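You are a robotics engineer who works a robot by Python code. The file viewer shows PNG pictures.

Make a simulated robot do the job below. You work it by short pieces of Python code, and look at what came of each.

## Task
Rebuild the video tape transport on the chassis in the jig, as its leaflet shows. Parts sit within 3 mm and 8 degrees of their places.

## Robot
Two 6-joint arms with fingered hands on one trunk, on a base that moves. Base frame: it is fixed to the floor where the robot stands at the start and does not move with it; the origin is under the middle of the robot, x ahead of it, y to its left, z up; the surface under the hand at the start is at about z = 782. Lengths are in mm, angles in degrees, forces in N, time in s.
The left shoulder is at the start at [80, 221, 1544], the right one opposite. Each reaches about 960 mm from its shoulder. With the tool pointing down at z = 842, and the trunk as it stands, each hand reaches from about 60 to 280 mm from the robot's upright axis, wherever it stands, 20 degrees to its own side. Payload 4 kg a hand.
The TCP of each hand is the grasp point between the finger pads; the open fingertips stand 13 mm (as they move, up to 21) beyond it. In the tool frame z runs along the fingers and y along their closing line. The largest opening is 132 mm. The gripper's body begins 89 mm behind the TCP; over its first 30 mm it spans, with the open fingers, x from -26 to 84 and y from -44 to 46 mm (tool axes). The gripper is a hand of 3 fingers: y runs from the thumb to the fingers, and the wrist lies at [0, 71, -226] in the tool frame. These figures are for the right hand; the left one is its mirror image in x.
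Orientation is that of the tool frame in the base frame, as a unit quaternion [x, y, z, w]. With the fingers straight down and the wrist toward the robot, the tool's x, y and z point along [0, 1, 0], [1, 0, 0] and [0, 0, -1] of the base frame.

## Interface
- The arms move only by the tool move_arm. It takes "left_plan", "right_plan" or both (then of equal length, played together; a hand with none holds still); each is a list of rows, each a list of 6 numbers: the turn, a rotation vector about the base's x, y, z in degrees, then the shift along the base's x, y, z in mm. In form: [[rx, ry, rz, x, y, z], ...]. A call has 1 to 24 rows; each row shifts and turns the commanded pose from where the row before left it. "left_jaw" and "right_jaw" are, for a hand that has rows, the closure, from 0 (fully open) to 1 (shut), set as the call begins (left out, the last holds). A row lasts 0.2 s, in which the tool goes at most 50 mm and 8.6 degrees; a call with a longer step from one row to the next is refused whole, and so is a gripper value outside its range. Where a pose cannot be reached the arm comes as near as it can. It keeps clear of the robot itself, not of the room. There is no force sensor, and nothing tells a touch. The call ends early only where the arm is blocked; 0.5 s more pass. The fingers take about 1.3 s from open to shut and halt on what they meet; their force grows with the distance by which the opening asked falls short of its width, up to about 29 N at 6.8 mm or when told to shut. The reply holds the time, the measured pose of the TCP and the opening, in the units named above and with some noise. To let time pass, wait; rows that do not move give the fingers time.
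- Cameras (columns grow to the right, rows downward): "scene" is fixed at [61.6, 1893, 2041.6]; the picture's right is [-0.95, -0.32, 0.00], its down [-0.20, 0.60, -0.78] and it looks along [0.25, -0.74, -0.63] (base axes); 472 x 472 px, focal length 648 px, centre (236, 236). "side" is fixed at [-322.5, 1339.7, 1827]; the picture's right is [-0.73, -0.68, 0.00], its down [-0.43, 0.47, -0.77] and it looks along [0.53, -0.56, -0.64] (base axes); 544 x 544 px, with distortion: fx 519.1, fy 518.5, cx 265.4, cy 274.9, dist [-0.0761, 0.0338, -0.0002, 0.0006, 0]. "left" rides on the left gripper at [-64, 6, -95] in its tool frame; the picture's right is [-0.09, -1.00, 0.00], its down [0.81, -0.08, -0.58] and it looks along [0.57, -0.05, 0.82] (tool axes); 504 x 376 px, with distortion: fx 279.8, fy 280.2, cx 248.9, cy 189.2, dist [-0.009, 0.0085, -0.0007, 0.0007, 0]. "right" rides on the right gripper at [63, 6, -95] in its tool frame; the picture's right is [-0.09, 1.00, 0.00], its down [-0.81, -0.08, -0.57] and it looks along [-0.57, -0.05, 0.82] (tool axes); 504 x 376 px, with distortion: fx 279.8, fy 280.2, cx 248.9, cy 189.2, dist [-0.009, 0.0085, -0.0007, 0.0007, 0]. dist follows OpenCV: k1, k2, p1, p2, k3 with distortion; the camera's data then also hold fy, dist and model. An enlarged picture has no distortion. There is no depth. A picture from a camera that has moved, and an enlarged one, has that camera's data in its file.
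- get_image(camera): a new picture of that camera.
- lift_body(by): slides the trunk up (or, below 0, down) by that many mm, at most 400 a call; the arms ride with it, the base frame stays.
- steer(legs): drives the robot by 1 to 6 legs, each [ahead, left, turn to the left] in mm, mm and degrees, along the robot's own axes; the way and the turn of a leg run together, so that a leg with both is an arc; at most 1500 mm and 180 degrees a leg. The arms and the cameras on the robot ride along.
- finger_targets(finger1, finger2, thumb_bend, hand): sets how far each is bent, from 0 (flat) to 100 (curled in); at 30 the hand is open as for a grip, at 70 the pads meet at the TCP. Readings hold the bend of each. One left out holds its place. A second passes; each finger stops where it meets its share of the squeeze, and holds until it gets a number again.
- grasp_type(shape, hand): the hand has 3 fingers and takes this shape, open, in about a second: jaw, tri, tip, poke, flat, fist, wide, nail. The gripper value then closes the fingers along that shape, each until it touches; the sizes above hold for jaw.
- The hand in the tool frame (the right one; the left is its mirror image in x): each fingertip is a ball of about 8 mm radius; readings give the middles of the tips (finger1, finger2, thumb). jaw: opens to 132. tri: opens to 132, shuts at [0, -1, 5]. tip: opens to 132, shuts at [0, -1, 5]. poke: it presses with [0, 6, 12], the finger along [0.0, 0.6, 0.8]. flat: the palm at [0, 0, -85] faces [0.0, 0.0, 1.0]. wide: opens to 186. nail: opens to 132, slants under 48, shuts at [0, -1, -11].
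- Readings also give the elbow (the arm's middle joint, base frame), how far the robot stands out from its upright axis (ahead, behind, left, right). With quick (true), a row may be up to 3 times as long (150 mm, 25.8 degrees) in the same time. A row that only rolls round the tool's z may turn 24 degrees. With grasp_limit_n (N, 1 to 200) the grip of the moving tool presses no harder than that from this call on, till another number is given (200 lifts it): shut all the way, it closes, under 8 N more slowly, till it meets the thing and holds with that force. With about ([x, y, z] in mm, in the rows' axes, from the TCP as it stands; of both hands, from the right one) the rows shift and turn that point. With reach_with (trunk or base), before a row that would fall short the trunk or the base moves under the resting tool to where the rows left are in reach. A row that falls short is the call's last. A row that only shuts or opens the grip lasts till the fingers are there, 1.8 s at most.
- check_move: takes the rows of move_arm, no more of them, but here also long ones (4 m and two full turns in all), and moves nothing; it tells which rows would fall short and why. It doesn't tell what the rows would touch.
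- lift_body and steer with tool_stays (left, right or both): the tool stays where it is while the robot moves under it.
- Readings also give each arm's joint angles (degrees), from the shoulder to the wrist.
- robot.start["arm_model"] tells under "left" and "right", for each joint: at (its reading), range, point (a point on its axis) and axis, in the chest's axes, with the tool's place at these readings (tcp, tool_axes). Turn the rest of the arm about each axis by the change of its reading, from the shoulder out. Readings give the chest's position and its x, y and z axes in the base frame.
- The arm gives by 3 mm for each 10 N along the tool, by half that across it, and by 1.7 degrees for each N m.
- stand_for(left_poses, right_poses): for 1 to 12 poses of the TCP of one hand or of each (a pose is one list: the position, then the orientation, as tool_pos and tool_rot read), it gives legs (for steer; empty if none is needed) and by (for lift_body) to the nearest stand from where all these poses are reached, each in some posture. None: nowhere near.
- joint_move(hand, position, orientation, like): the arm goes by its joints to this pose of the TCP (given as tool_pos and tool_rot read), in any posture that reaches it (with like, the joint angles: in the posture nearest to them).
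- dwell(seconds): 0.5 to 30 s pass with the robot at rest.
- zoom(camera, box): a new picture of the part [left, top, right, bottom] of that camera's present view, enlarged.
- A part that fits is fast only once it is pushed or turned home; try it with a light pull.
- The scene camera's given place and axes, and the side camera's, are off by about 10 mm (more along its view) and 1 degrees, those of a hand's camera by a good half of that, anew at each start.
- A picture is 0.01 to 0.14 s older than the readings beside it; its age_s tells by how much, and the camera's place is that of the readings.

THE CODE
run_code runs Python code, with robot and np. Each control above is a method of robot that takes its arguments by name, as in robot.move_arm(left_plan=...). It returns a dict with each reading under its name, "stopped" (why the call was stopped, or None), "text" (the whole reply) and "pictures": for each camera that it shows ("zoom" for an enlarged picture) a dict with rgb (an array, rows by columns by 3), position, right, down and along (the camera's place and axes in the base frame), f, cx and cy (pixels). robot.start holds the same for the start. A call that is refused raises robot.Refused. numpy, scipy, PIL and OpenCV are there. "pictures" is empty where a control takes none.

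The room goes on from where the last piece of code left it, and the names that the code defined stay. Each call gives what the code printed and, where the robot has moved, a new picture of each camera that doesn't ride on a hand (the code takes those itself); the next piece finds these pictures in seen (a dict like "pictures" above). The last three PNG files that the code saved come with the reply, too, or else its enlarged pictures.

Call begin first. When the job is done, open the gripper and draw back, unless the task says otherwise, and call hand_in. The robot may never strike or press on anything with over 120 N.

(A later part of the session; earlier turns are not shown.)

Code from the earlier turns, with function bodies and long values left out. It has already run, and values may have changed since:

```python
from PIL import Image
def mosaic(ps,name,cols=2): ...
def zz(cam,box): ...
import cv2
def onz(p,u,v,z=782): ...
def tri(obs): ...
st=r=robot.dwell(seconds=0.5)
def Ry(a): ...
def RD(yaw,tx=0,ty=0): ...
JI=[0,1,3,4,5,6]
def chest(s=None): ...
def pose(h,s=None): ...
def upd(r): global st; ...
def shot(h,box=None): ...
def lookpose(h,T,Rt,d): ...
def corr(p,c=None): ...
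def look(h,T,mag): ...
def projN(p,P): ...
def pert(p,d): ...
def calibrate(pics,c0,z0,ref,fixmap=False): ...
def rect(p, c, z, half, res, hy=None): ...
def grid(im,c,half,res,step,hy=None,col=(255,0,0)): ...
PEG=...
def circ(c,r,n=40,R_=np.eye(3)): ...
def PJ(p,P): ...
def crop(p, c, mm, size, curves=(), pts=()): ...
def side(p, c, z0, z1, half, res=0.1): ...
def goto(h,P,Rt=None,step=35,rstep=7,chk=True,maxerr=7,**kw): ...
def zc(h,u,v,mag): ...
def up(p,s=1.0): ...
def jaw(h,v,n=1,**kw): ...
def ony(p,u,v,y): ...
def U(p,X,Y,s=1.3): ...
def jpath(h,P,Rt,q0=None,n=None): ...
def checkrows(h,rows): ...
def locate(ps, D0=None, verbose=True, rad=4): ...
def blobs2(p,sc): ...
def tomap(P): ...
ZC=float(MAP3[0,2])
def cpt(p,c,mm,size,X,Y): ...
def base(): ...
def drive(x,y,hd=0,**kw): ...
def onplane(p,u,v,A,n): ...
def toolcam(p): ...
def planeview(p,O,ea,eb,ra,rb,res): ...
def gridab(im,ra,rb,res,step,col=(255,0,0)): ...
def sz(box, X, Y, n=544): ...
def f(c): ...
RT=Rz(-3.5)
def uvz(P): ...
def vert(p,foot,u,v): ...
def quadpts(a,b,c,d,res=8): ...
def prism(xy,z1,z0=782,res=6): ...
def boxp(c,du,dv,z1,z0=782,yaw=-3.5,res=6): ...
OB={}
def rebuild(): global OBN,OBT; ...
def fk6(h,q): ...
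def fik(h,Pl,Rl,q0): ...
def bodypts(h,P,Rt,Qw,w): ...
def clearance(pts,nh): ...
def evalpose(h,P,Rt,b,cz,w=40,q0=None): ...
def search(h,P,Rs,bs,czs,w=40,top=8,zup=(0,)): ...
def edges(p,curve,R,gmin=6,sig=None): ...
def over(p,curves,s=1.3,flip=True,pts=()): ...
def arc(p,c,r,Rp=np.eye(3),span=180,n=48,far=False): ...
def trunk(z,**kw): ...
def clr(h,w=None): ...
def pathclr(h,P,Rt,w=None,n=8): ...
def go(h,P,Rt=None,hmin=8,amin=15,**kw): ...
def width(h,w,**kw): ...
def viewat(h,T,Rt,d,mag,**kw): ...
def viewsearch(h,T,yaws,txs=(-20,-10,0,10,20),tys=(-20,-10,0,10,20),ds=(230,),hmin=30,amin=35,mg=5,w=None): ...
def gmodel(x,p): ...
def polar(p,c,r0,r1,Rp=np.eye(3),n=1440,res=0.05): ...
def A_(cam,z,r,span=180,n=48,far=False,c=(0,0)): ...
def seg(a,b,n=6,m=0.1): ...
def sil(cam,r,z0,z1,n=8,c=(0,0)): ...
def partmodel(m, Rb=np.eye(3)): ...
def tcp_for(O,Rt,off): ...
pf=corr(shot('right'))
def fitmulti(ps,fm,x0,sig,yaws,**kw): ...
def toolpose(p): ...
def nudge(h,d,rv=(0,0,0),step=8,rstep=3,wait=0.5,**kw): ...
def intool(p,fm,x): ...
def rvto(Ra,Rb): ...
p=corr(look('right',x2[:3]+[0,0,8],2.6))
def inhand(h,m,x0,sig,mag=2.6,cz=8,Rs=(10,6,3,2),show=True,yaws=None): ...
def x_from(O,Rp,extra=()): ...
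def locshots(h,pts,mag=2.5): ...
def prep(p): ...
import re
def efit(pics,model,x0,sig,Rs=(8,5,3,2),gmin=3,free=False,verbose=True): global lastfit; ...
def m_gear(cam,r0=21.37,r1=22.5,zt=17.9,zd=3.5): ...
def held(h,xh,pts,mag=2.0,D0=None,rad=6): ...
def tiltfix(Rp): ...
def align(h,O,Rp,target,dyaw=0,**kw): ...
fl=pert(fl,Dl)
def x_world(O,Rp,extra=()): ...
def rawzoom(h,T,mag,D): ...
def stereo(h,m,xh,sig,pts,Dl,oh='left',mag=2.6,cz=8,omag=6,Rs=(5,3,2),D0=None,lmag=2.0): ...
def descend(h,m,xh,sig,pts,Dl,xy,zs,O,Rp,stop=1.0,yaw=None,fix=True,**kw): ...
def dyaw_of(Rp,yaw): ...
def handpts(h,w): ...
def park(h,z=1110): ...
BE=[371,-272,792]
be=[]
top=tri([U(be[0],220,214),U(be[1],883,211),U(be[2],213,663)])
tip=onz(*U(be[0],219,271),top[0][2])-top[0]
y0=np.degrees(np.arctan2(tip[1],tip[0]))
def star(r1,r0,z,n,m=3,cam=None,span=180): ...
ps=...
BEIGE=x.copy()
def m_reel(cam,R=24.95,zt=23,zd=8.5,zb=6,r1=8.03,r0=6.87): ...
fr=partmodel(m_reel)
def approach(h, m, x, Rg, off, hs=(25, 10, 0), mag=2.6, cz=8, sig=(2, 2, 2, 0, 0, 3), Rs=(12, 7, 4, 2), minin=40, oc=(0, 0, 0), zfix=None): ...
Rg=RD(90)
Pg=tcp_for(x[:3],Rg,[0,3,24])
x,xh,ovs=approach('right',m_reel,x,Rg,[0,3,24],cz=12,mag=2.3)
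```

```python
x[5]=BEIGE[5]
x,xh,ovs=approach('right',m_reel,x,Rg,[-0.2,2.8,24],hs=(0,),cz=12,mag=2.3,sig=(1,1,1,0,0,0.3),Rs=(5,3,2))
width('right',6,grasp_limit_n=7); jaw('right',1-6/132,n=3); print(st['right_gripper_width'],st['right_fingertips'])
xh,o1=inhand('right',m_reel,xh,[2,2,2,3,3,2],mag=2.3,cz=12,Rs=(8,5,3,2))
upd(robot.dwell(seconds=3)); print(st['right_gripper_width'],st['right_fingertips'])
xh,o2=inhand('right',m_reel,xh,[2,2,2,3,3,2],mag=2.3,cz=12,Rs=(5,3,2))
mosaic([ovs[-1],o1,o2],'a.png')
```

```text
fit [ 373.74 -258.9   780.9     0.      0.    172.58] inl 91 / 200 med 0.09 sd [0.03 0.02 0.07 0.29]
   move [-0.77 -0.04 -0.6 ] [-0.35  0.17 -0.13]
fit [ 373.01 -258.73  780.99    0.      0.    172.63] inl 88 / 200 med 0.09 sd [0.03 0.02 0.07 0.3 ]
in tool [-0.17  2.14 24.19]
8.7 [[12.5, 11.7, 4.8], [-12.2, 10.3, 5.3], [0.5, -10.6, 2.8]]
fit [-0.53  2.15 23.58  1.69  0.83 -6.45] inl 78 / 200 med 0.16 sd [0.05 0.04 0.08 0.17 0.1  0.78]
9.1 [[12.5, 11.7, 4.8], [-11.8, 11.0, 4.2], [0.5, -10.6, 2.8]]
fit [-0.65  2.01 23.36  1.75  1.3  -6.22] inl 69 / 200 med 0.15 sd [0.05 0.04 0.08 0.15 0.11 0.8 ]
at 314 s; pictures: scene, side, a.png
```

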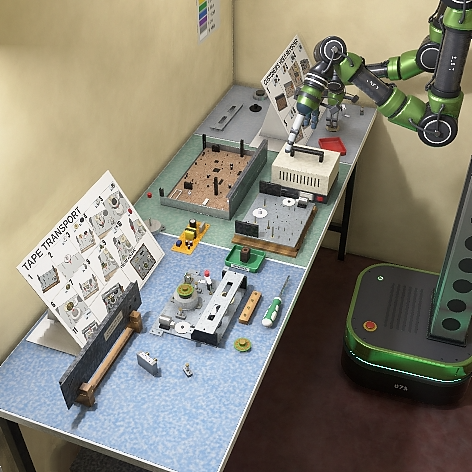

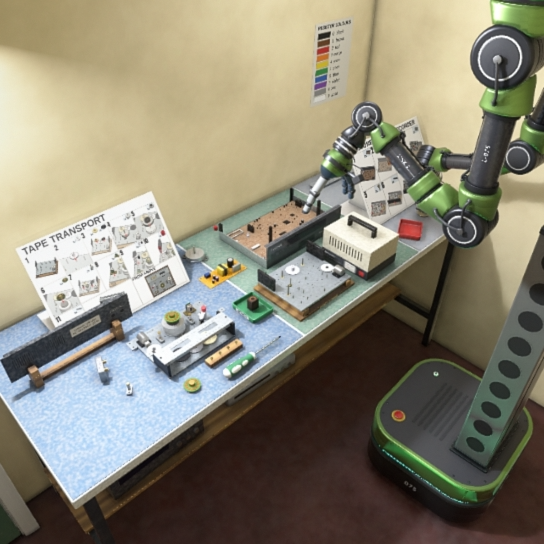

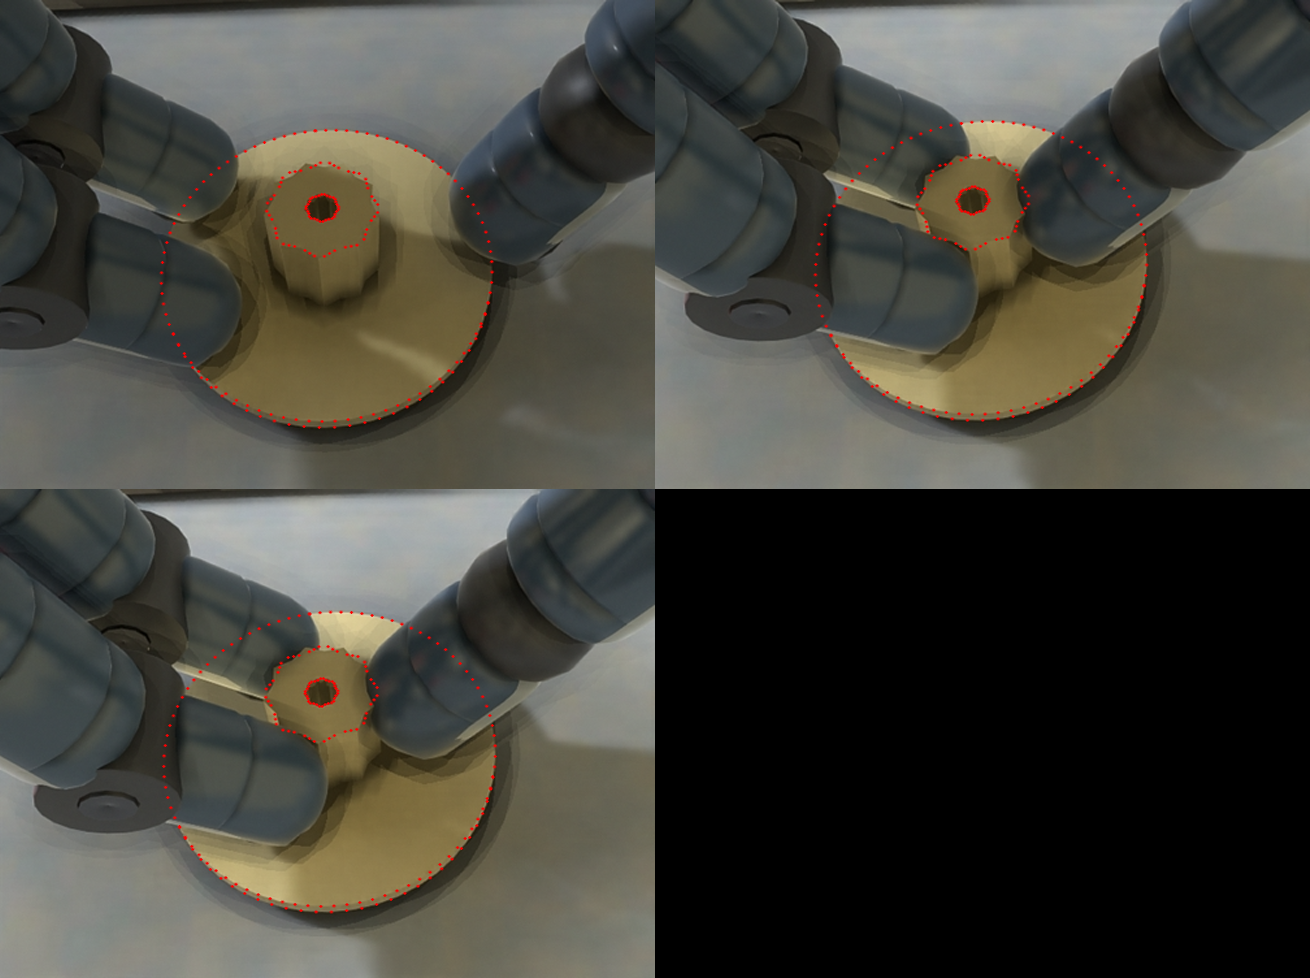

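```python
SGH=[2,2,2,3,3,2]
nudge('right',[0,0,16]); upd(robot.dwell(seconds=1))
old=xh.copy(); xh,o1=inhand('right',m_reel,xh,SGH,mag=2.3,cz=12,Rs=(8,5,3,2)); print(st['right_fingertips'])
assert np.linalg.norm((xh-old)[:3])<2
P0=pose('right')[0]
print(go('right',P0+[-10,0,120],Rg,step=25)); print(go('right',[350,-230,1010],Rg,step=25))
xh,o2=inhand('right',m_reel,xh,SGH,mag=2.3,cz=12,Rs=(8,5,3,2))
drive(-20,400); drive(40,700)
def leftview(T,Rl=RD(-160,0,28),d=330):
    print(go('left',[400,820,1050],RD(-135,0,20))); print(go('left',lookpose('left',T,Rl,d),Rl)); upd(robot.dwell(seconds=0.5))
    fl,pl_=locshots('left',[[410,360,ZC]],2.5); Dl,n=locate(pl_,rad=8); return Dl
print(go('right',[472,410,960],RD(87),step=25)); print(go('right',[475,410,890],RD(87),step=20))
Dl=leftview([478,390,845])
xh,o3=inhand('right',m_reel,xh,SGH,mag=2.3,cz=12,Rs=(8,5,3,2))
PTS=[[420,350,ZC],[420,450,ZC]]
O,Rp,xh,ov,pb=stereo('right',m_reel,xh,SGH,PTS,Dl,mag=2.3,cz=12,omag=5); print(O,tiltfix(Rp),xh)
mosaic([o1,o2]+ov,'a.png')
```

```text
fit [-0.39  1.81 23.47  2.48  0.27 -6.38] inl 82 / 200 med 0.13 sd [0.05 0.04 0.08 0.16 0.11 0.92]
[[11.9, 10.7, 4.9], [-11.5, 10.9, 5.3], [0.5, -10.6, 2.8]]
((42, 'redtray'), (148, 'leaf2'), 23.9)
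((126, 'leaf2'), (214, 'leaf2'), 11.6)
fit [-0.51  1.75 24.02  3.08 -0.05 -3.66] inl 82 / 200 med 0.1 sd [0.06 0.04 0.09 0.14 0.12 0.91]
base [-17.5 402.9  -0.3] [-15.5, 406.9, 1543.4]
base [ 38.9 695.1  -0.3] [40.8, 696.1, 1544.6]
((97, 'jig'), (268, 'jig'), 12.6)
((43, 'jig'), (206, 'jig'), 16.1)
((187, 'ref'), (351, 'ref'), 10.9)
((79, 'ref'), (264, 'ref'), 15.3)
locate n 25 D [-0.09  0.12 -0.04 -0.57 -0.05 -0.26] rms 0.74 sd [0.08 0.07 0.1 ]
fit [-0.52  1.83 23.71  2.76  0.27 -6.2 ] inl 69 / 200 med 0.15 sd [0.05 0.04 0.08 0.15 0.1  0.8 ]
locate n 15 D [-0.07  0.01 -0.17 -1.09  1.3  -0.31] rms 1.08 sd [0.06 0.04 0.05]
fit [472.35 412.74 866.    -2.53  -0.23 169.73] inl 61 / 200 med 0.14 sd [0.06 0.06 0.1  0.21 0.11 0.88]
fit [472.2  412.76 866.31  -2.82  -0.13 170.84] inl 121 / 400 med 0.22 sd [0.03 0.03 0.03 0.08 0.07 0.74]
[472.2  412.76 866.31] [ 2.82  0.13 -0.  ] [-0.39  1.87 23.41  2.81  0.19 -6.13]
at 331 s; pictures: scene, side, a.png
```

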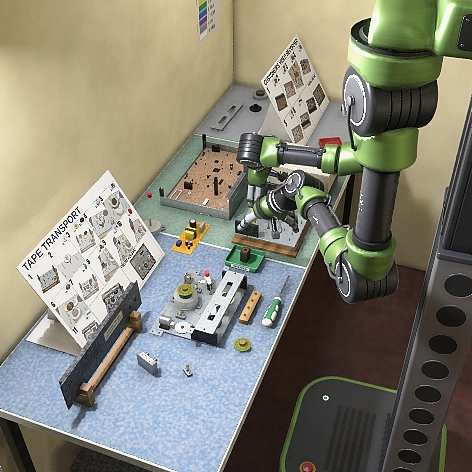

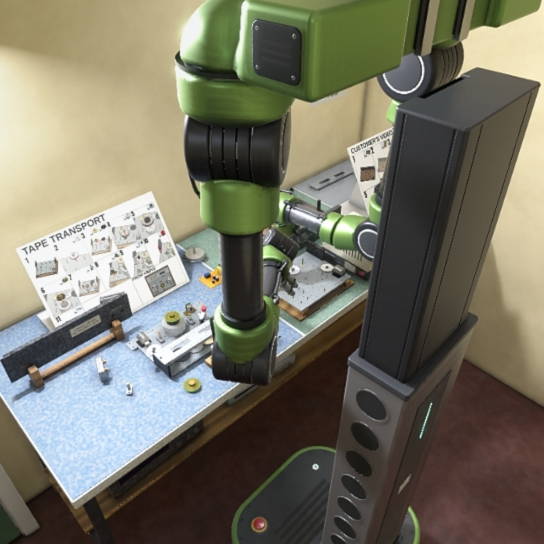

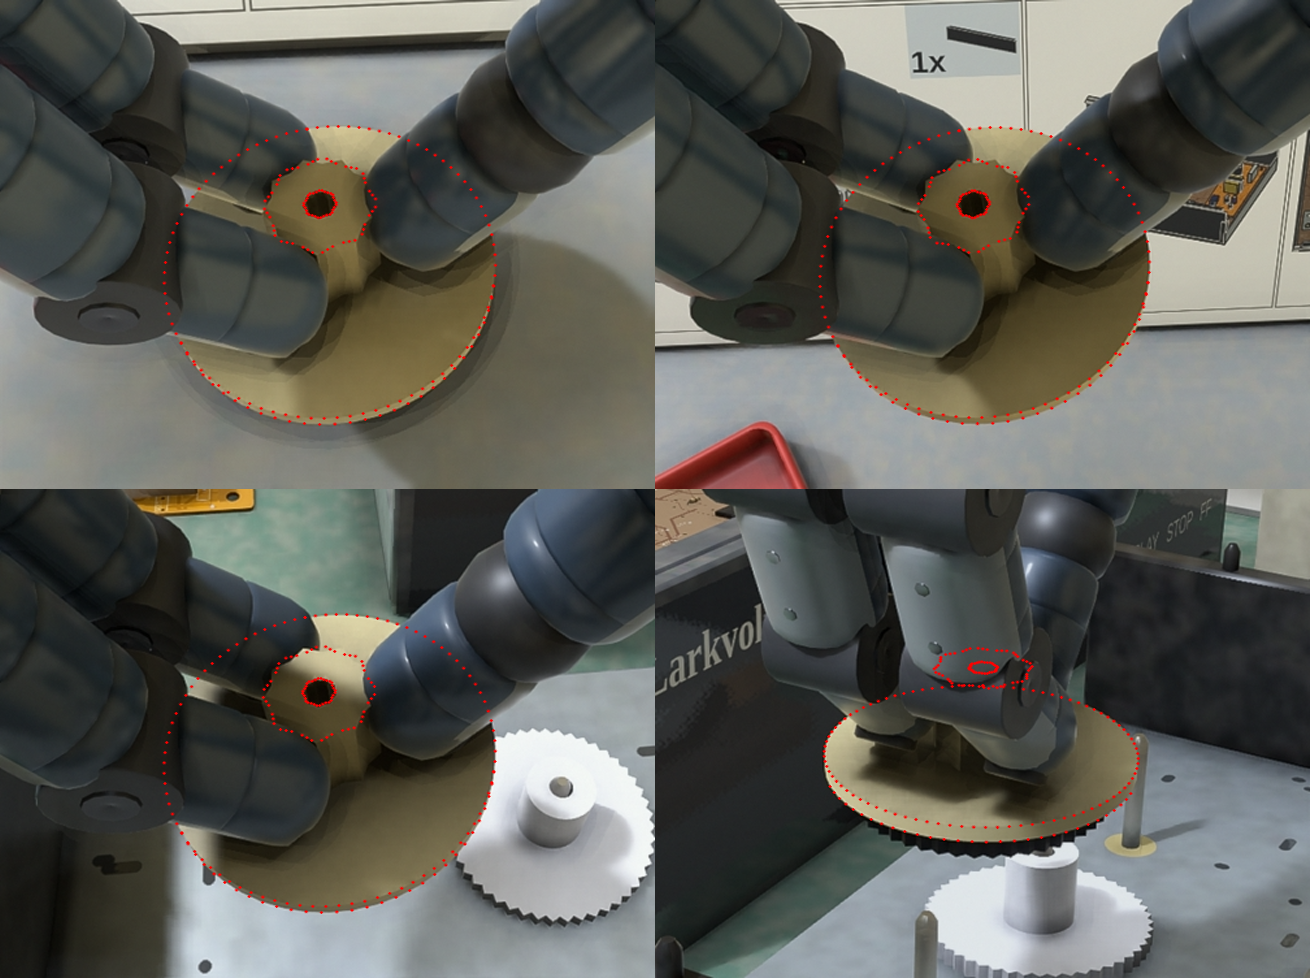

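```python
def hover(h,m,xh,sig,pts,Dl,tgt,O,Rp,tol=0.35,yaw=None,n=5,**kw):
    for i in range(n):
        align(h,O,Rp,tgt,dyaw=0 if yaw is None else dyaw_of(Rp,yaw),step=6)
        O,Rp,xh,ov,pb=stereo(h,m,xh,sig,pts,Dl,**kw); e=O-tgt; dy=0 if yaw is None else dyaw_of(Rp,yaw)
        print('>> hover err',e,'tilt',tiltfix(Rp)[:2],'dyaw',round(dy,2))
        if np.linalg.norm(e[:2])<tol and np.linalg.norm(tiltfix(Rp))<0.6 and abs(dy)<0.4: break
    return O,Rp,xh,ov
import io,contextlib
def quiet(f,*a,**k):
    b=io.StringIO()
    try:
        with contextlib.redirect_stdout(b): r=f(*a,**k)
    except Exception: print(b.getvalue()[-1500:]); raise
    L=b.getvalue().splitlines(); 
    for i,l in enumerate(L):
        if l.startswith('>>') or l.startswith('HALT') or 'STOP' in l: print(l,'|',re.sub(r'.*\] inl','inl',L[i-1])[:22],'|',[q[:11] for q in L[max(0,i-3):i] if q.startswith('locate')])
    return r
KW=dict(mag=2.3,cz=12,omag=5)
xy=np.array(PEG['beige'][:2])
O,Rp,xh,ov=quiet(hover,'right',m_reel,xh,SGH,PTS,Dl,np.r_[xy,ZC+26+3],O,Rp,**KW)
assert np.linalg.norm(O[:2]-xy)<0.6
O,Rp,xh,ov2=quiet(descend,'right',m_reel,xh,SGH,PTS,Dl,xy,ZC+np.array([22,15,7]),O,Rp,stop=1.3,**KW)
mosaic(ov+ov2,'a.png')
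```

```text
>> hover err [-0.25 -0.58  0.29] tilt [-0.2 -0.2] dyaw 0 | inl 139 / 400 med 0.2  | ['locate n 12']
>> hover err [ 0.34 -0.04 -0.47] tilt [-0.25 -0.21] dyaw 0 | inl 141 / 400 med 0.21 | ['locate n 12']
>> z-ZC 23.00 err [0.27 0.32 1.  ] tilt [ 0.22 -0.17] slip [ 0.01  0.01 -0.01  0.03 -0.13 -1.71] | inl 127 / 400 med 0.17 | ['locate n 9 ']
>> z-ZC 14.75 err [ 0.1  -0.22 -0.25] tilt [-0.05  0.25] slip [-0.03  0.    0.04 -0.06  0.05  0.67] | inl 129 / 400 med 0.15 | ['locate n 7 ']
>> z-ZC 6.36 err [-0.3   0.52 -0.64] tilt [-3.09 -1.48] slip [ 0.79  0.75 -0.   -2.98 -1.88 -3.42] | inl 116 / 400 med 0.19 | ['locate n 5 ']
at 339 s; pictures: scene, side, a.png
```

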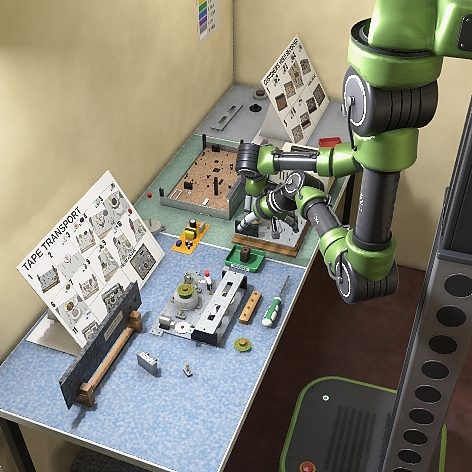

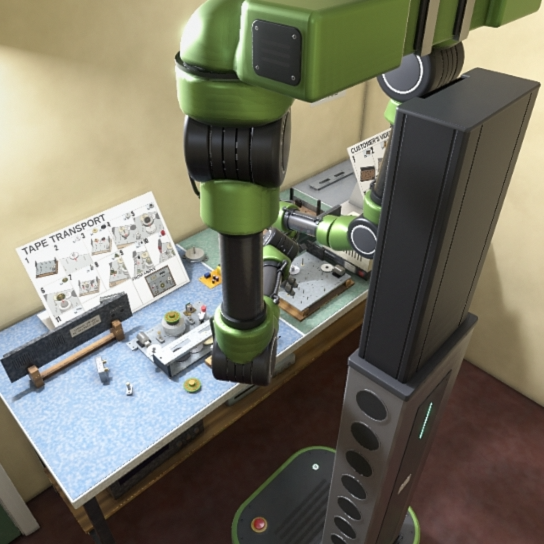

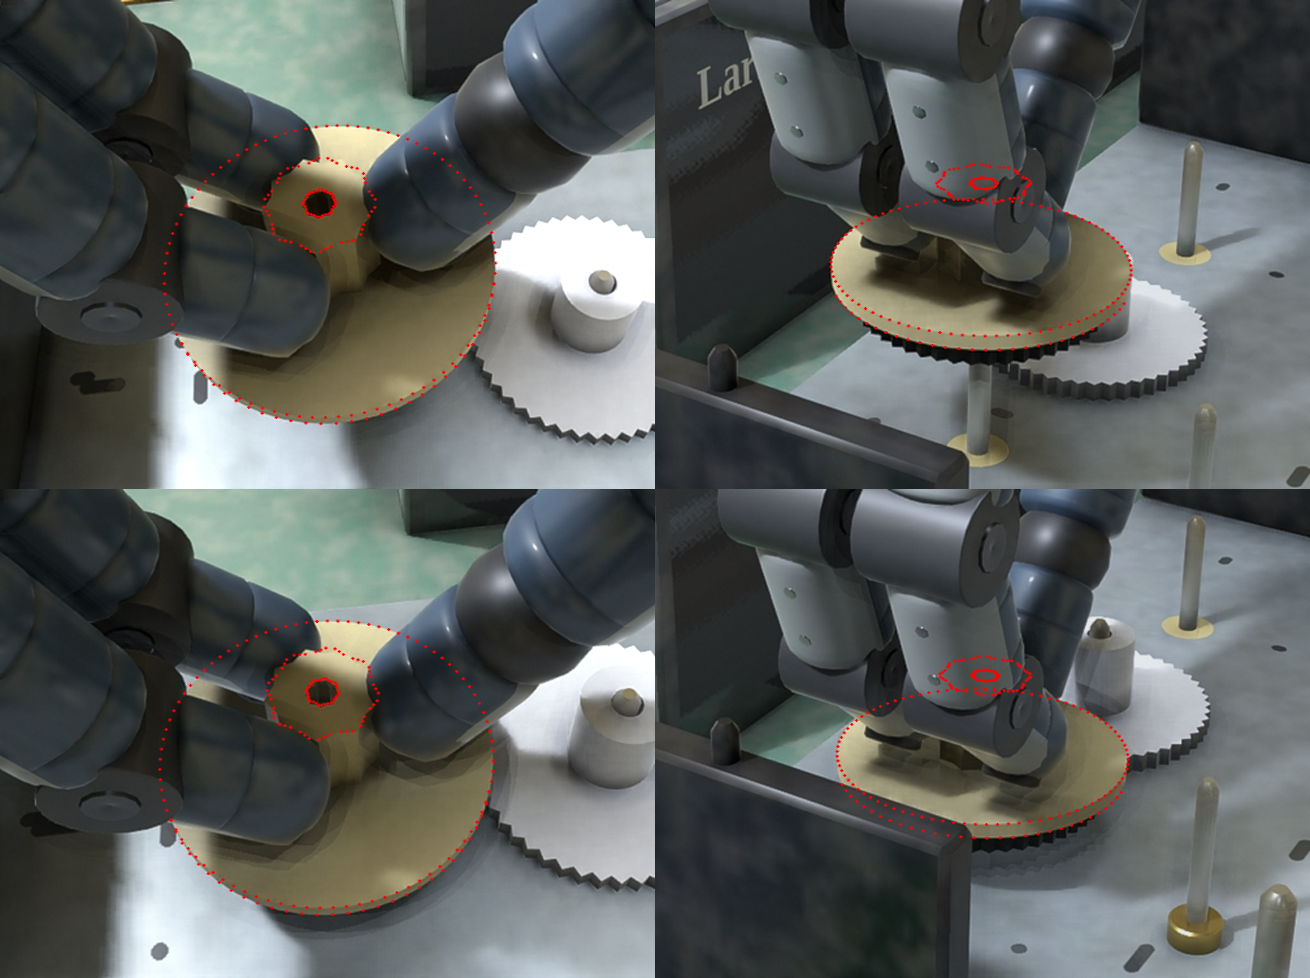

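```python
def descend(h,m,xh,sig,pts,Dl,xy,zs,O,Rp,stop=1.3,gz=18,yaw=None,slip=1.5,**kw):
    # once on the peg only shift (never tilt), steering the gripped height gz over the peg
    for z in zs:
        G=O+Rp@[0,0,gz]; d=np.r_[(np.array(xy)-G[:2])*0.8,z-O[2]]
        dy=0 if yaw is None else 0.7*dyaw_of(Rp,yaw)
        nudge(h,d,[0,0,dy],step=3)
        old=xh.copy(); O,Rp,xh,ov,pb=stereo(h,m,xh,sig,pts,Dl,**kw)
        print('>> z-target %.2f z-ZC %.2f err'%(O[2]-z,O[2]-ZC),O[:2]-xy,'tilt',tiltfix(Rp)[:2],'dyaw',0 if yaw is None else round(dyaw_of(Rp,yaw),2),'slip',(xh-old)[:6])
        if O[2]-z>stop or np.linalg.norm((xh-old)[:3])>slip: print('HALT'); break
    return O,Rp,xh,ov
O,Rp,xh,ov2=quiet(descend,'right',m_reel,xh,SGH,PTS,Dl,xy,ZC+np.array([3,0.2,-1.2]),O,Rp,stop=2,**KW)
mosaic(ov2,'a.png')
```

```text
>> z-target 0.11 z-ZC 3.11 err [0.23 0.4 ] tilt [-1.98 -0.16] dyaw 0 slip [-0.63 -0.65 -0.04  1.14  1.34 -0.56] | inl 128 / 400 med 0.16 | ['locate n 4 ']
>> z-target 1.03 z-ZC 1.23 err [-0.16  0.51] tilt [-1.31 -0.1 ] dyaw 0 slip [-0.05 -0.06  0.03  0.65  0.12 -1.13] | inl 124 / 400 med 0.17 | ['locate n 4 ']
>> z-target -0.01 z-ZC -1.21 err [0.25 0.25] tilt [-0.4  -0.22] dyaw 0 slip [ 0.   -0.01  0.01  0.92 -0.13  0.57] | inl 114 / 400 med 0.18 | ['locate n 4 ']
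at 342 s; pictures: scene, side, a.png
```

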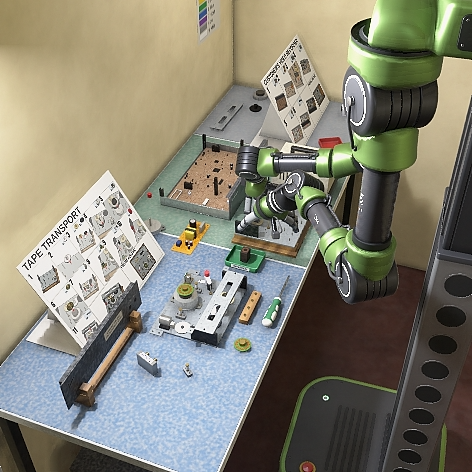

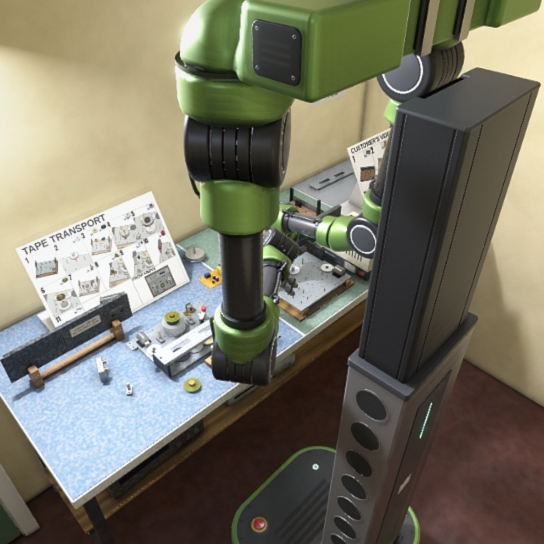

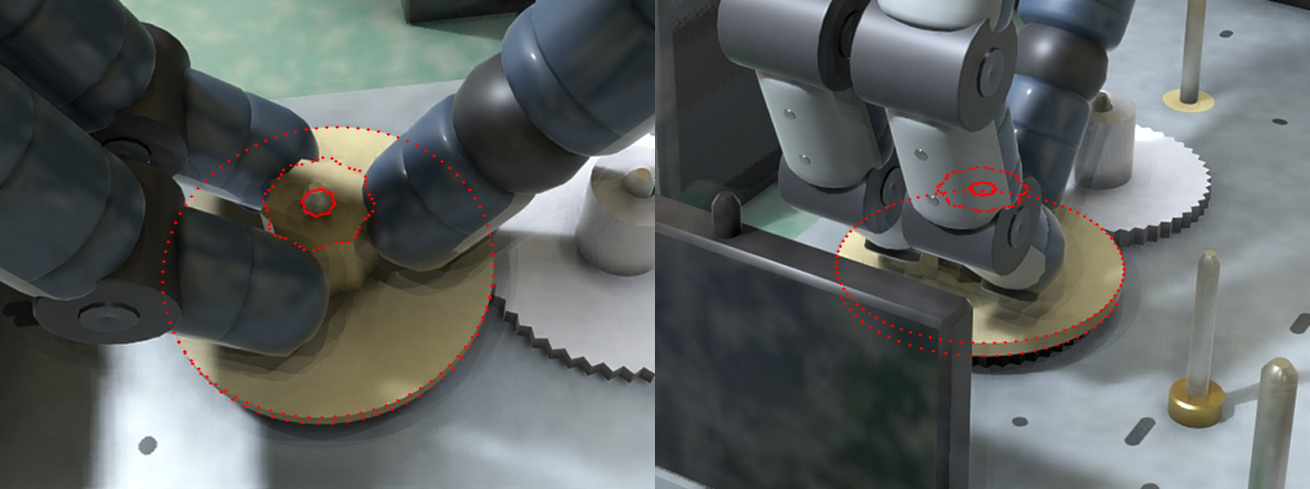

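```python
O,Rp,xh,ov2=quiet(descend,'right',m_reel,xh,SGH,PTS,Dl,xy,ZC+np.array([-2.7]),O,Rp,stop=3,**KW)
def release(h,w,m,O,Rp,Dl,oh='left',back=1.0,cz=12,omag=5,extra=(),lift=7):
    nudge(h,[0,0,back],step=2,wait=0)
    width(h,w,grasp_limit_n=200); upd(robot.dwell(seconds=0.7)); print(st[h+'_gripper_width'],st[h+'_fingertips'])
    nudge(h,[0,0,lift],step=2.5)
    f_=partmodel(m); pb=rawzoom(oh,O+[0,0,cz],omag,Dl); xg,_=efit([pb],f_,x_world(O,Rp,extra),np.r_[0.5,0.5,2,2,2,2,np.zeros(len(extra))],Rs=(10,5,3,2)); print('after release',xg[:3]-[0,0,ZC])
    return [up(zc(h,250,190,2),1.3),over(pb,f_(xg,pb))]
ov=release('right',24,m_reel,O,Rp,Dl,back=1.5)
mosaic(ov,'a.png')
```

```text
>> z-target 1.46 z-ZC -1.24 err [0.24 0.26] tilt [-0.27 -0.15] dyaw 0 slip [-0.    0.06 -0.13  0.04  0.02 -1.16] | inl 126 / 400 med 0.18 | ['locate n 4 ']
23.6 [[11.6, 18.7, 5.1], [-11.8, 20.8, 4.5], [0.3, -20.0, 4.0]]
fit [481.4  412.82 815.54  -0.01  -0.16 161.57] inl 57 / 200 med 0.09 sd [0.14 0.33 0.21 0.11 0.14 1.43]
after release [481.4  412.82  -1.07]
at 347 s; pictures: scene, side, a.png
```

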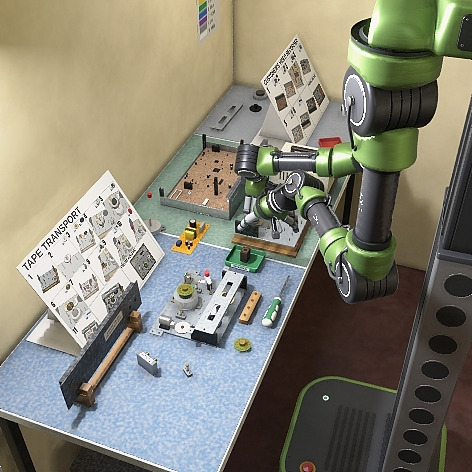

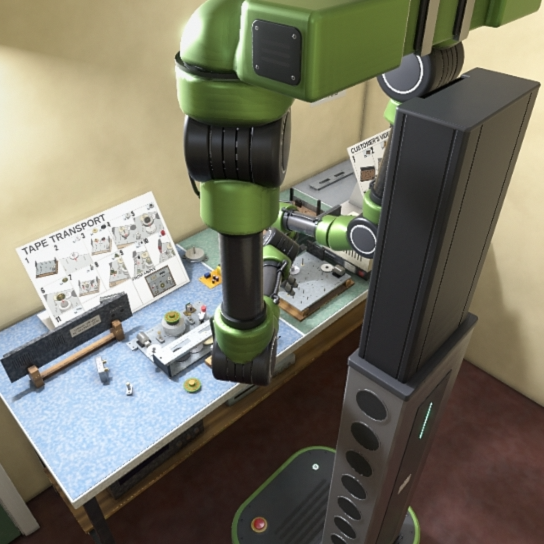

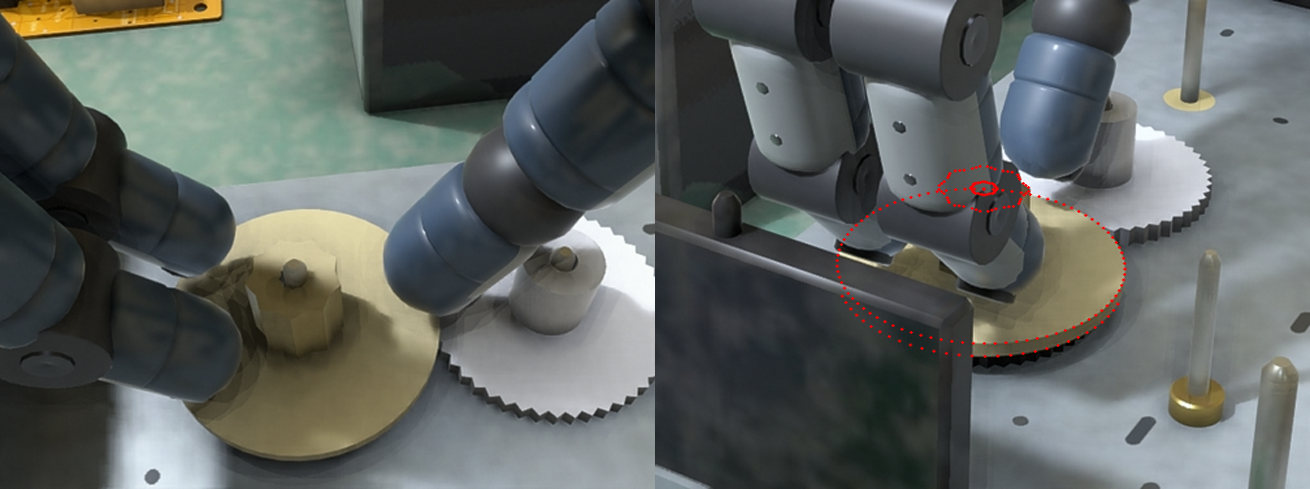

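```python
nudge('right',[0,0,40],step=10,wait=0)
OB['beige']=np.r_[boxp(PEG['beige'],36,36,ZC+8,ZC,res=4),boxp(PEG['beige'],11,11,ZC+26,ZC,res=3)]; rebuild()
print(go('right',[470,390,990],RD(87)))
print(go('left',[420,760,1040],RD(-135,0,20)))
print(park('left'),park('right'))
print('gussets',onz(*U(pf,508,318),784),onz(*U(pf,624,122),784),'plate',onz(*U(pf,424,420),784),onz(*U(pf,636,79),784))
g=onz(*U(pf,508,318),784); nv=RT@[0,1,0]
print(onplane(*U(pf,654,266),g,nv))
zc_=corr(zz('scene',[235,30,335,150]))
mosaic([zc_],'a.png',1)
```

```text
((42, 'beige'), (215, 'jig'), 13.0)
((89, 'ref'), (276, 'ref'), 18.9)
((183, 'ref'), (347, 'ref'), 13.5) ((143, 'jig'), (302, 'jig'), 13.2)
gussets [ 625.03 -131.94  784.  ] [ 609.91 -383.97  784.  ] plate [639.79 -48.63 784.  ] [ 615.83 -466.98  784.  ]
[ 600.28 -130.43  873.8 ]
at 356 s; pictures: scene, side, a.png
```

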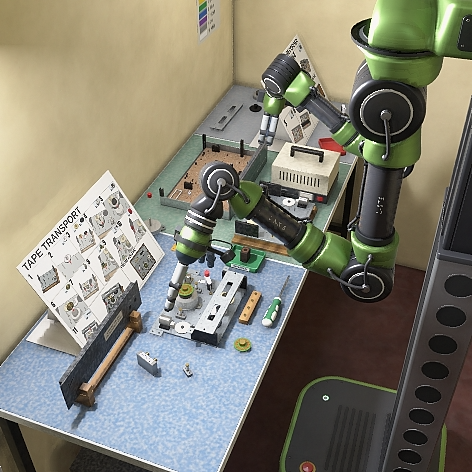

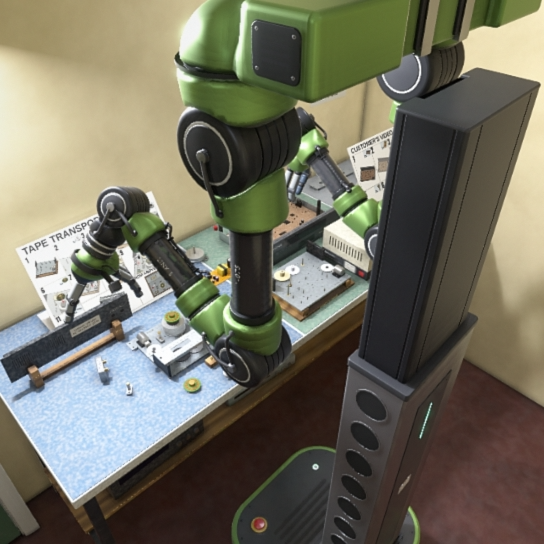

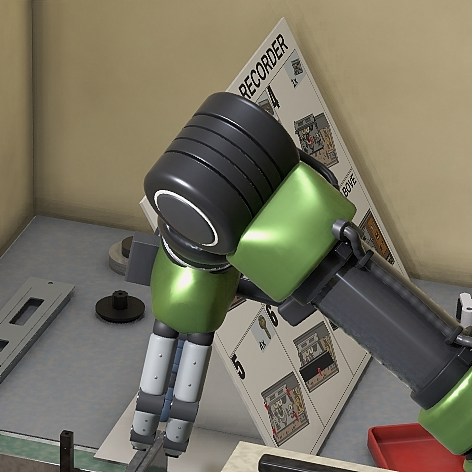

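```python
OB['leaf2']=np.r_[quadpts([448,-35,782],[423,-460,782],[576,-466,1050],[601,-44,1050],res=6),quadpts([640,-48,785],[616,-468,785],[430,-460,785],[455,-36,785],res=10),
   quadpts([627,-132,782],[445,-122,782],[566,-128,1000],[568,-128,1000],res=6),quadpts([612,-384,782],[430,-374,782],[551,-380,1000],[553,-380,1000],res=6)]
rebuild()
def linecheck(h,pts,b,cz,w):
    q=None; out=[]
    for P,Rt in pts:
        r=evalpose(h,P,Rt,b,cz,w,q)
        if r is None: out.append(None); continue
        q=r['q']; out.append((r['mg'],round(r['q'][2]),r['hand'],r['arm']))
    return out
for name,P,w in (('black',[697,-320,805],30),('upper',[705,-428,808],60)):
    print(name)
    Rs=[(y,RD(y)) for y in (40,50,60,70,80,90)]
    _=search('right',P,Rs,[(x,y,hd) for x in(160,200,220) for y in(-130,-70,0,70) for hd in (0,)],(1540,1585),w=w,zup=(0,60,120,180),top=6)
```

```text
black
20 60 (220, 70, 0) 1585 [ 14.  24.  30. -40. -73. -55.] 28.1 (54, 'leaf2') (20, 'leaf2')
19 70 (200, 70, 0) 1585 [ 13.  27.  24. -44. -66. -59.] 22.4 (58, 'leaf2') (19, 'leaf2')
18 50 (220, 70, 0) 1585 [ 14.  30.  20. -37. -74. -46.] 17.7 (51, 'leaf2') (37, 'leaf2')
18 60 (200, 0, 0) 1585 [  5.  28.  23. -37. -75. -47.] 21.2 (54, 'leaf2') (25, 'leaf2')
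14 60 (160, 70, 0) 1540 [ 12.  34.  23. -39. -75. -56.] 21.2 (54, 'leaf2') (14, 'leaf2')
13 60 (220, 0, 0) 1585 [  5.  21.  36. -36. -79. -51.] 34.2 (54, 'leaf2') (13, 'leaf2')
upper
28 50 (220, 70, 0) 1540 [ 26.  31.  28. -40. -75. -60.] 26.0 (19, 'wall') (28, 'leaf2')
26 60 (200, 70, 0) 1540 [ 25.  35.  22. -44. -68. -64.] 19.9 (13, 'wall') (29, 'leaf2')
25 60 (220, -70, 0) 1585 [ 10.  24.  32. -39. -76. -53.] 29.5 (13, 'wall') (28, 'leaf2')
18 70 (160, 0, 0) 1540 [ 16.  35.  21. -44. -67. -64.] 18.8 (9, 'wall') (21, 'leaf2')
18 70 (200, -130, 0) 1585 [  1.  25.  30. -39. -74. -54.] 27.9 (9, 'wall') (22, 'leaf2')
18 70 (200, -70, 0) 1585 [  9.  27.  26. -43. -69. -57.] 24.2 (9, 'wall') (26, 'leaf2')
at 356 s; pictures: none, as the robot has not moved
```

```python
b=(200,20,0)
for y in (60,75,90):
    print(y); 
    for z,o in zip((1110,1050,990,930,870,805),linecheck('right',[([700,-320,z],RD(y)) for z in (1110,1050,990,930,870,805)],b,1583,30)): print('  ',z,o)
width('right',30)
drive(30,20); trunk(1583); drive(200,20)
print(st['text'])
```

```text
60
   1110 (-7.7, 99, (74, 'wall'), (82, 'wall'))
   1050 (-0.8, 92, (74, 'wall'), (82, 'wall'))
   990 (6.7, 83, (50, 'leaf2'), (82, 'wall'))
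   930 (15.0, 71, (39, 'leaf2'), (71, 'leaf2'))
   870 (24.7, 55, (62, 'leaf2'), (39, 'leaf2'))
   805 (18.2, 20, (57, 'leaf2'), (30, 'leaf2'))
75
   1110 (0.7, 103, (92, 'wall'), (100, 'wall'))
   1050 (7.7, 95, (92, 'wall'), (100, 'wall'))
   990 (15.2, 86, (44, 'leaf2'), (100, 'wall'))
   930 (23.1, 75, (32, 'leaf2'), (67, 'leaf2'))
   870 (32.0, 60, (57, 'leaf2'), (32, 'leaf2'))
   805 (31.9, 34, (61, 'leaf2'), (7, 'leaf2'))
90
   1110 (9.3, 106, (107, 'leaf2'), (118, 'wall'))
   1050 (16.6, 99, (91, 'leaf2'), (118, 'wall'))
   990 (24.2, 90, (42, 'leaf2'), (103, 'leaf2'))
   930 (32.1, 79, (29, 'leaf2'), (64, 'leaf2'))
   870 (40.5, 65, (54, 'leaf2'), (24, 'leaf2'))
   805 (40.0, 42, (55, 'leaf2'), (-9, 'leaf2'))
base [29.3 11.   0.6] [35.7, 13.8, 1543.5]
chest [34.4, 11.2, 1582.8]
base [203.6  19.   -0.4] [205.7, 20.0, 1583.1]
time_s: 363.9
left_tool_pos: [625.0, 321.5, 1149.7]
left_tool_rot: [0.992, -0.088, 0.085, 0.007]
left_gripper_width: 131.7
left_shape: jaw
left_bend: [30.0, 30.0, 27.0]
left_fingertips: [[-12.4, 75.2, 4.8], [11.0, 73.3, 4.6], [-0.5, -75.2, 4.0]]
left_joint angles: [4.1, -7.8, 0.0, 132.9, -37.2, -101.9, -115.9]
left_elbow: [272.5, 236.1, 1205.1]
right_tool_pos: [624.1, -279.5, 1149.6]
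right_tool_rot: [-0.085, 0.993, 0.005, 0.086]
right_gripper_width: 29.4
right_shape: jaw
right_bend: [61.0, 61.0, 61.0]
right_fingertips: [[11.6, 21.8, 6.1], [-11.8, 22.9, 5.1], [0.1, -24.6, 4.2]]
right_joint angles: [2.5, -7.7, 0.0, 132.8, -38.0, -102.2, -115.1]
right_elbow: [272.3, -201.2, 1204.6]
trunk travel left (down, up): [-835.0, 5.0]
robot x, y, heading: [203.6, 19.0, -0.4]
stands out: [443.0, 290.0, 391.0, 365.0]
chest position: [205.7, 20.0, 1583.1]
chest axes: [[1.0, -0.0053, -0.0003], [0.0053, 1.0, 0.0], [0.0003, 0.0, 1.0]]
at 364 s; pictures: scene, side
```

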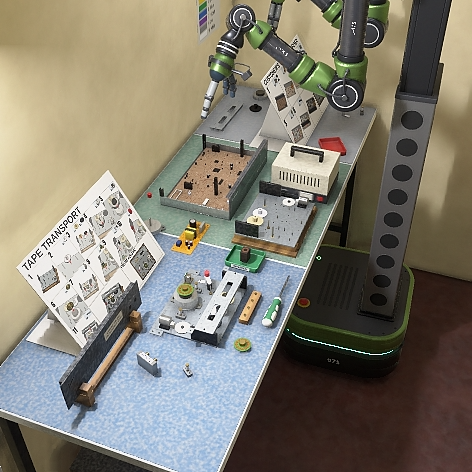

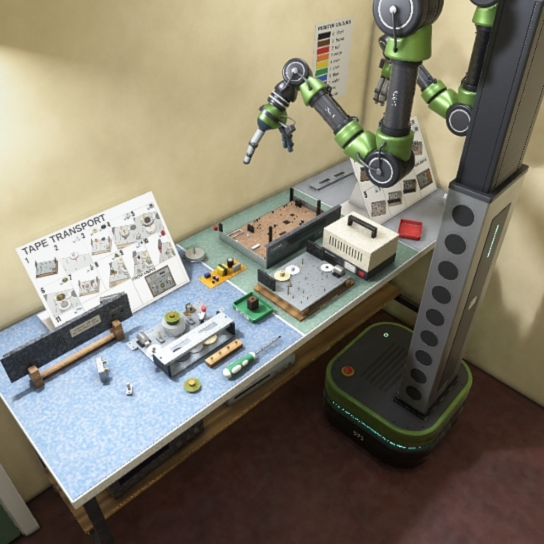

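```python
Rl=RD(-176,0,40); Pl=lookpose('left',[610,-260,1040],Rl,560); print(Pl,pathclr('left',[600,260,1120],RD(-140,0,25)))
print(go('left',[600,260,1120],RD(-140,0,25))); print(go('left',Pl,Rl))
print(go('right',[720,-320,1110],RD(90))); print(go('right',[725,-320,990],RD(78),step=25)); print(go('right',[705,-315,900],RD(62),step=20)); upd(robot.dwell(seconds=0.5))
fl=corr(shot('left')); fr_=corr(shot('right')); p=corr(look('right',[697,-320,790],3))
def bodyover(p,h):
    P,Rt=pose(h); cp,cR=chest(); q=np.array(st[h+'_joint angles'])[JI]; _,_,_,Q=fk6(h,q); pts,nh=bodypts(h,P,Rt,Q@cR.T+cp,st[h+'_gripper_width'])
    s=2; im=cv2.resize(np.asarray(p['rgb']).astype(np.uint8),None,fx=s,fy=s,interpolation=cv2.INTER_CUBIC)
    for x in pts[nh-13:]:
        d=np.dot(x[:3]-p['position'],p['along'])
        if d>50: u,v=PJ(p,x[:3])[0]*s; cv2.circle(im,(int(u),int(v)),int(x[3]*p['f']/d*s),(255,0,0),1)
    for u,v in PJ(p,seg([576,-466,1050],[601,-44,1050],12,0))*s: cv2.circle(im,(int(u),int(v)),2,(0,255,255),-1)
    return im[::-1,::-1]
Image.fromarray(bodyover(fl,'right')).save('b.png')
mosaic([up(fr_,1.3),over(p,[])],'a.png')
```

```text
[ 558.08  167.07 1154.97] ((210, 'stab'), (233, 'stab'), 9.3)
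((210, 'stab'), (233, 'stab'), 9.3)
Traceback (most recent call last):
  File "code80", line 3, in <module>
    print(go('left',[600,260,1120],RD(-140,0,25))); print(go('left',Pl,Rl))
                                                          ~~^^^^^^^^^^^^^^
  File "code40", line 63, in go
    e=goto(h,P,Rt,**kw); return c
  File "code17", line 9, in goto
    if 'every row is in reach' not in c['text']: raise Exception('check: '+c['text'])
                                                 ^^^^^^^^^^^^^^^^^^^^^^^^^^^^^^^^^^^^
Exception: check: left hand would fall short: row 6 (row 6: joint 6 at its end (1 is at the shoulder); short by 14.0 mm and 5.0 degrees; another posture of the arm reaches the last pose; with reach_with the robot looks for a place from which the rows are in reach)
left fingertips at the last pose, as now bent (base frame): [[483.0, 167.0, 1143.0], [485.0, 149.0, 1158.0], [633.0, 169.0, 1151.0]]
at 366 s; pictures: scene, side
```

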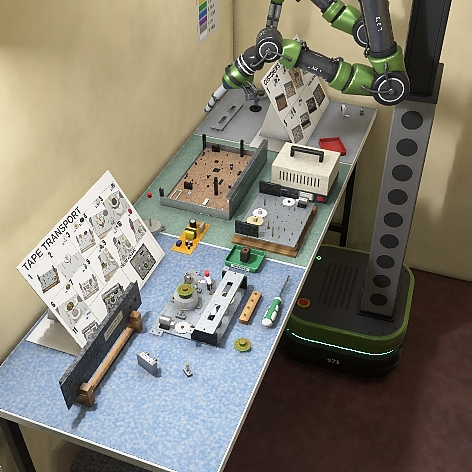

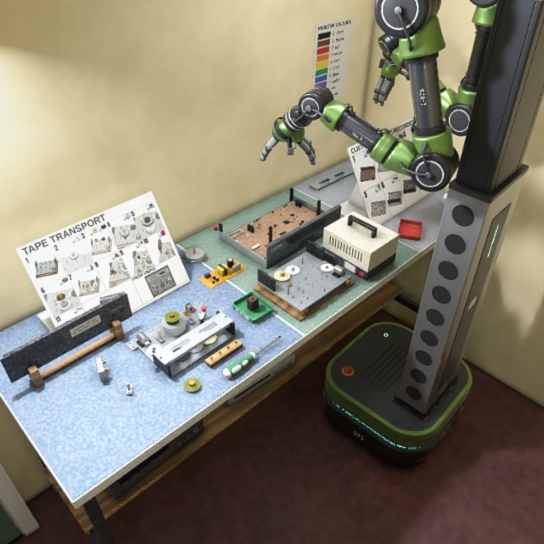

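```python
print(go('left',[660,170,1120],RD(-160,0,38)))
print(go('right',[720,-320,1110],RD(90))); print(go('right',[725,-320,990],RD(78),step=25)); print(go('right',[705,-315,900],RD(62),step=20)); upd(robot.dwell(seconds=0.5))
fl=corr(shot('left')); fr_=corr(shot('right')); p=corr(look('right',[697,-320,790],3))
def bodyover(p,h):
    P,Rt=pose(h); cp,cR=chest(); q=np.array(st[h+'_joint angles'])[JI]; _,_,_,Q=fk6(h,q); pts,nh=bodypts(h,P,Rt,Q@cR.T+cp,st[h+'_gripper_width'])
    s=2; im=cv2.resize(np.asarray(p['rgb']).astype(np.uint8),None,fx=s,fy=s,interpolation=cv2.INTER_CUBIC)
    for x in pts[nh-13:]:
        d=np.dot(x[:3]-p['position'],p['along'])
        if d>50: u,v=PJ(p,x[:3])[0]*s; cv2.circle(im,(int(u),int(v)),int(x[3]*p['f']/d*s),(255,0,0),1)
    for u,v in PJ(p,seg([576,-466,1050],[601,-44,1050],12,0))*s: cv2.circle(im,(int(u),int(v)),2,(0,255,255),-1)
    return im[::-1,::-1]
Image.fromarray(bodyover(fl,'right')).save('b.png')
mosaic([up(fr_,1.3),over(p,[])],'a.png')
```

```text
((153, 'wall'), (244, 'stab'), 10.6)
((86, 'leaf2'), (98, 'wall'), 9.6)
((64, 'leaf2'), (78, 'wall'), 10.9)
((45, 'leaf2'), (54, 'leaf2'), 17.5)
at 372 s; pictures: scene, side, b.png, a.png
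```

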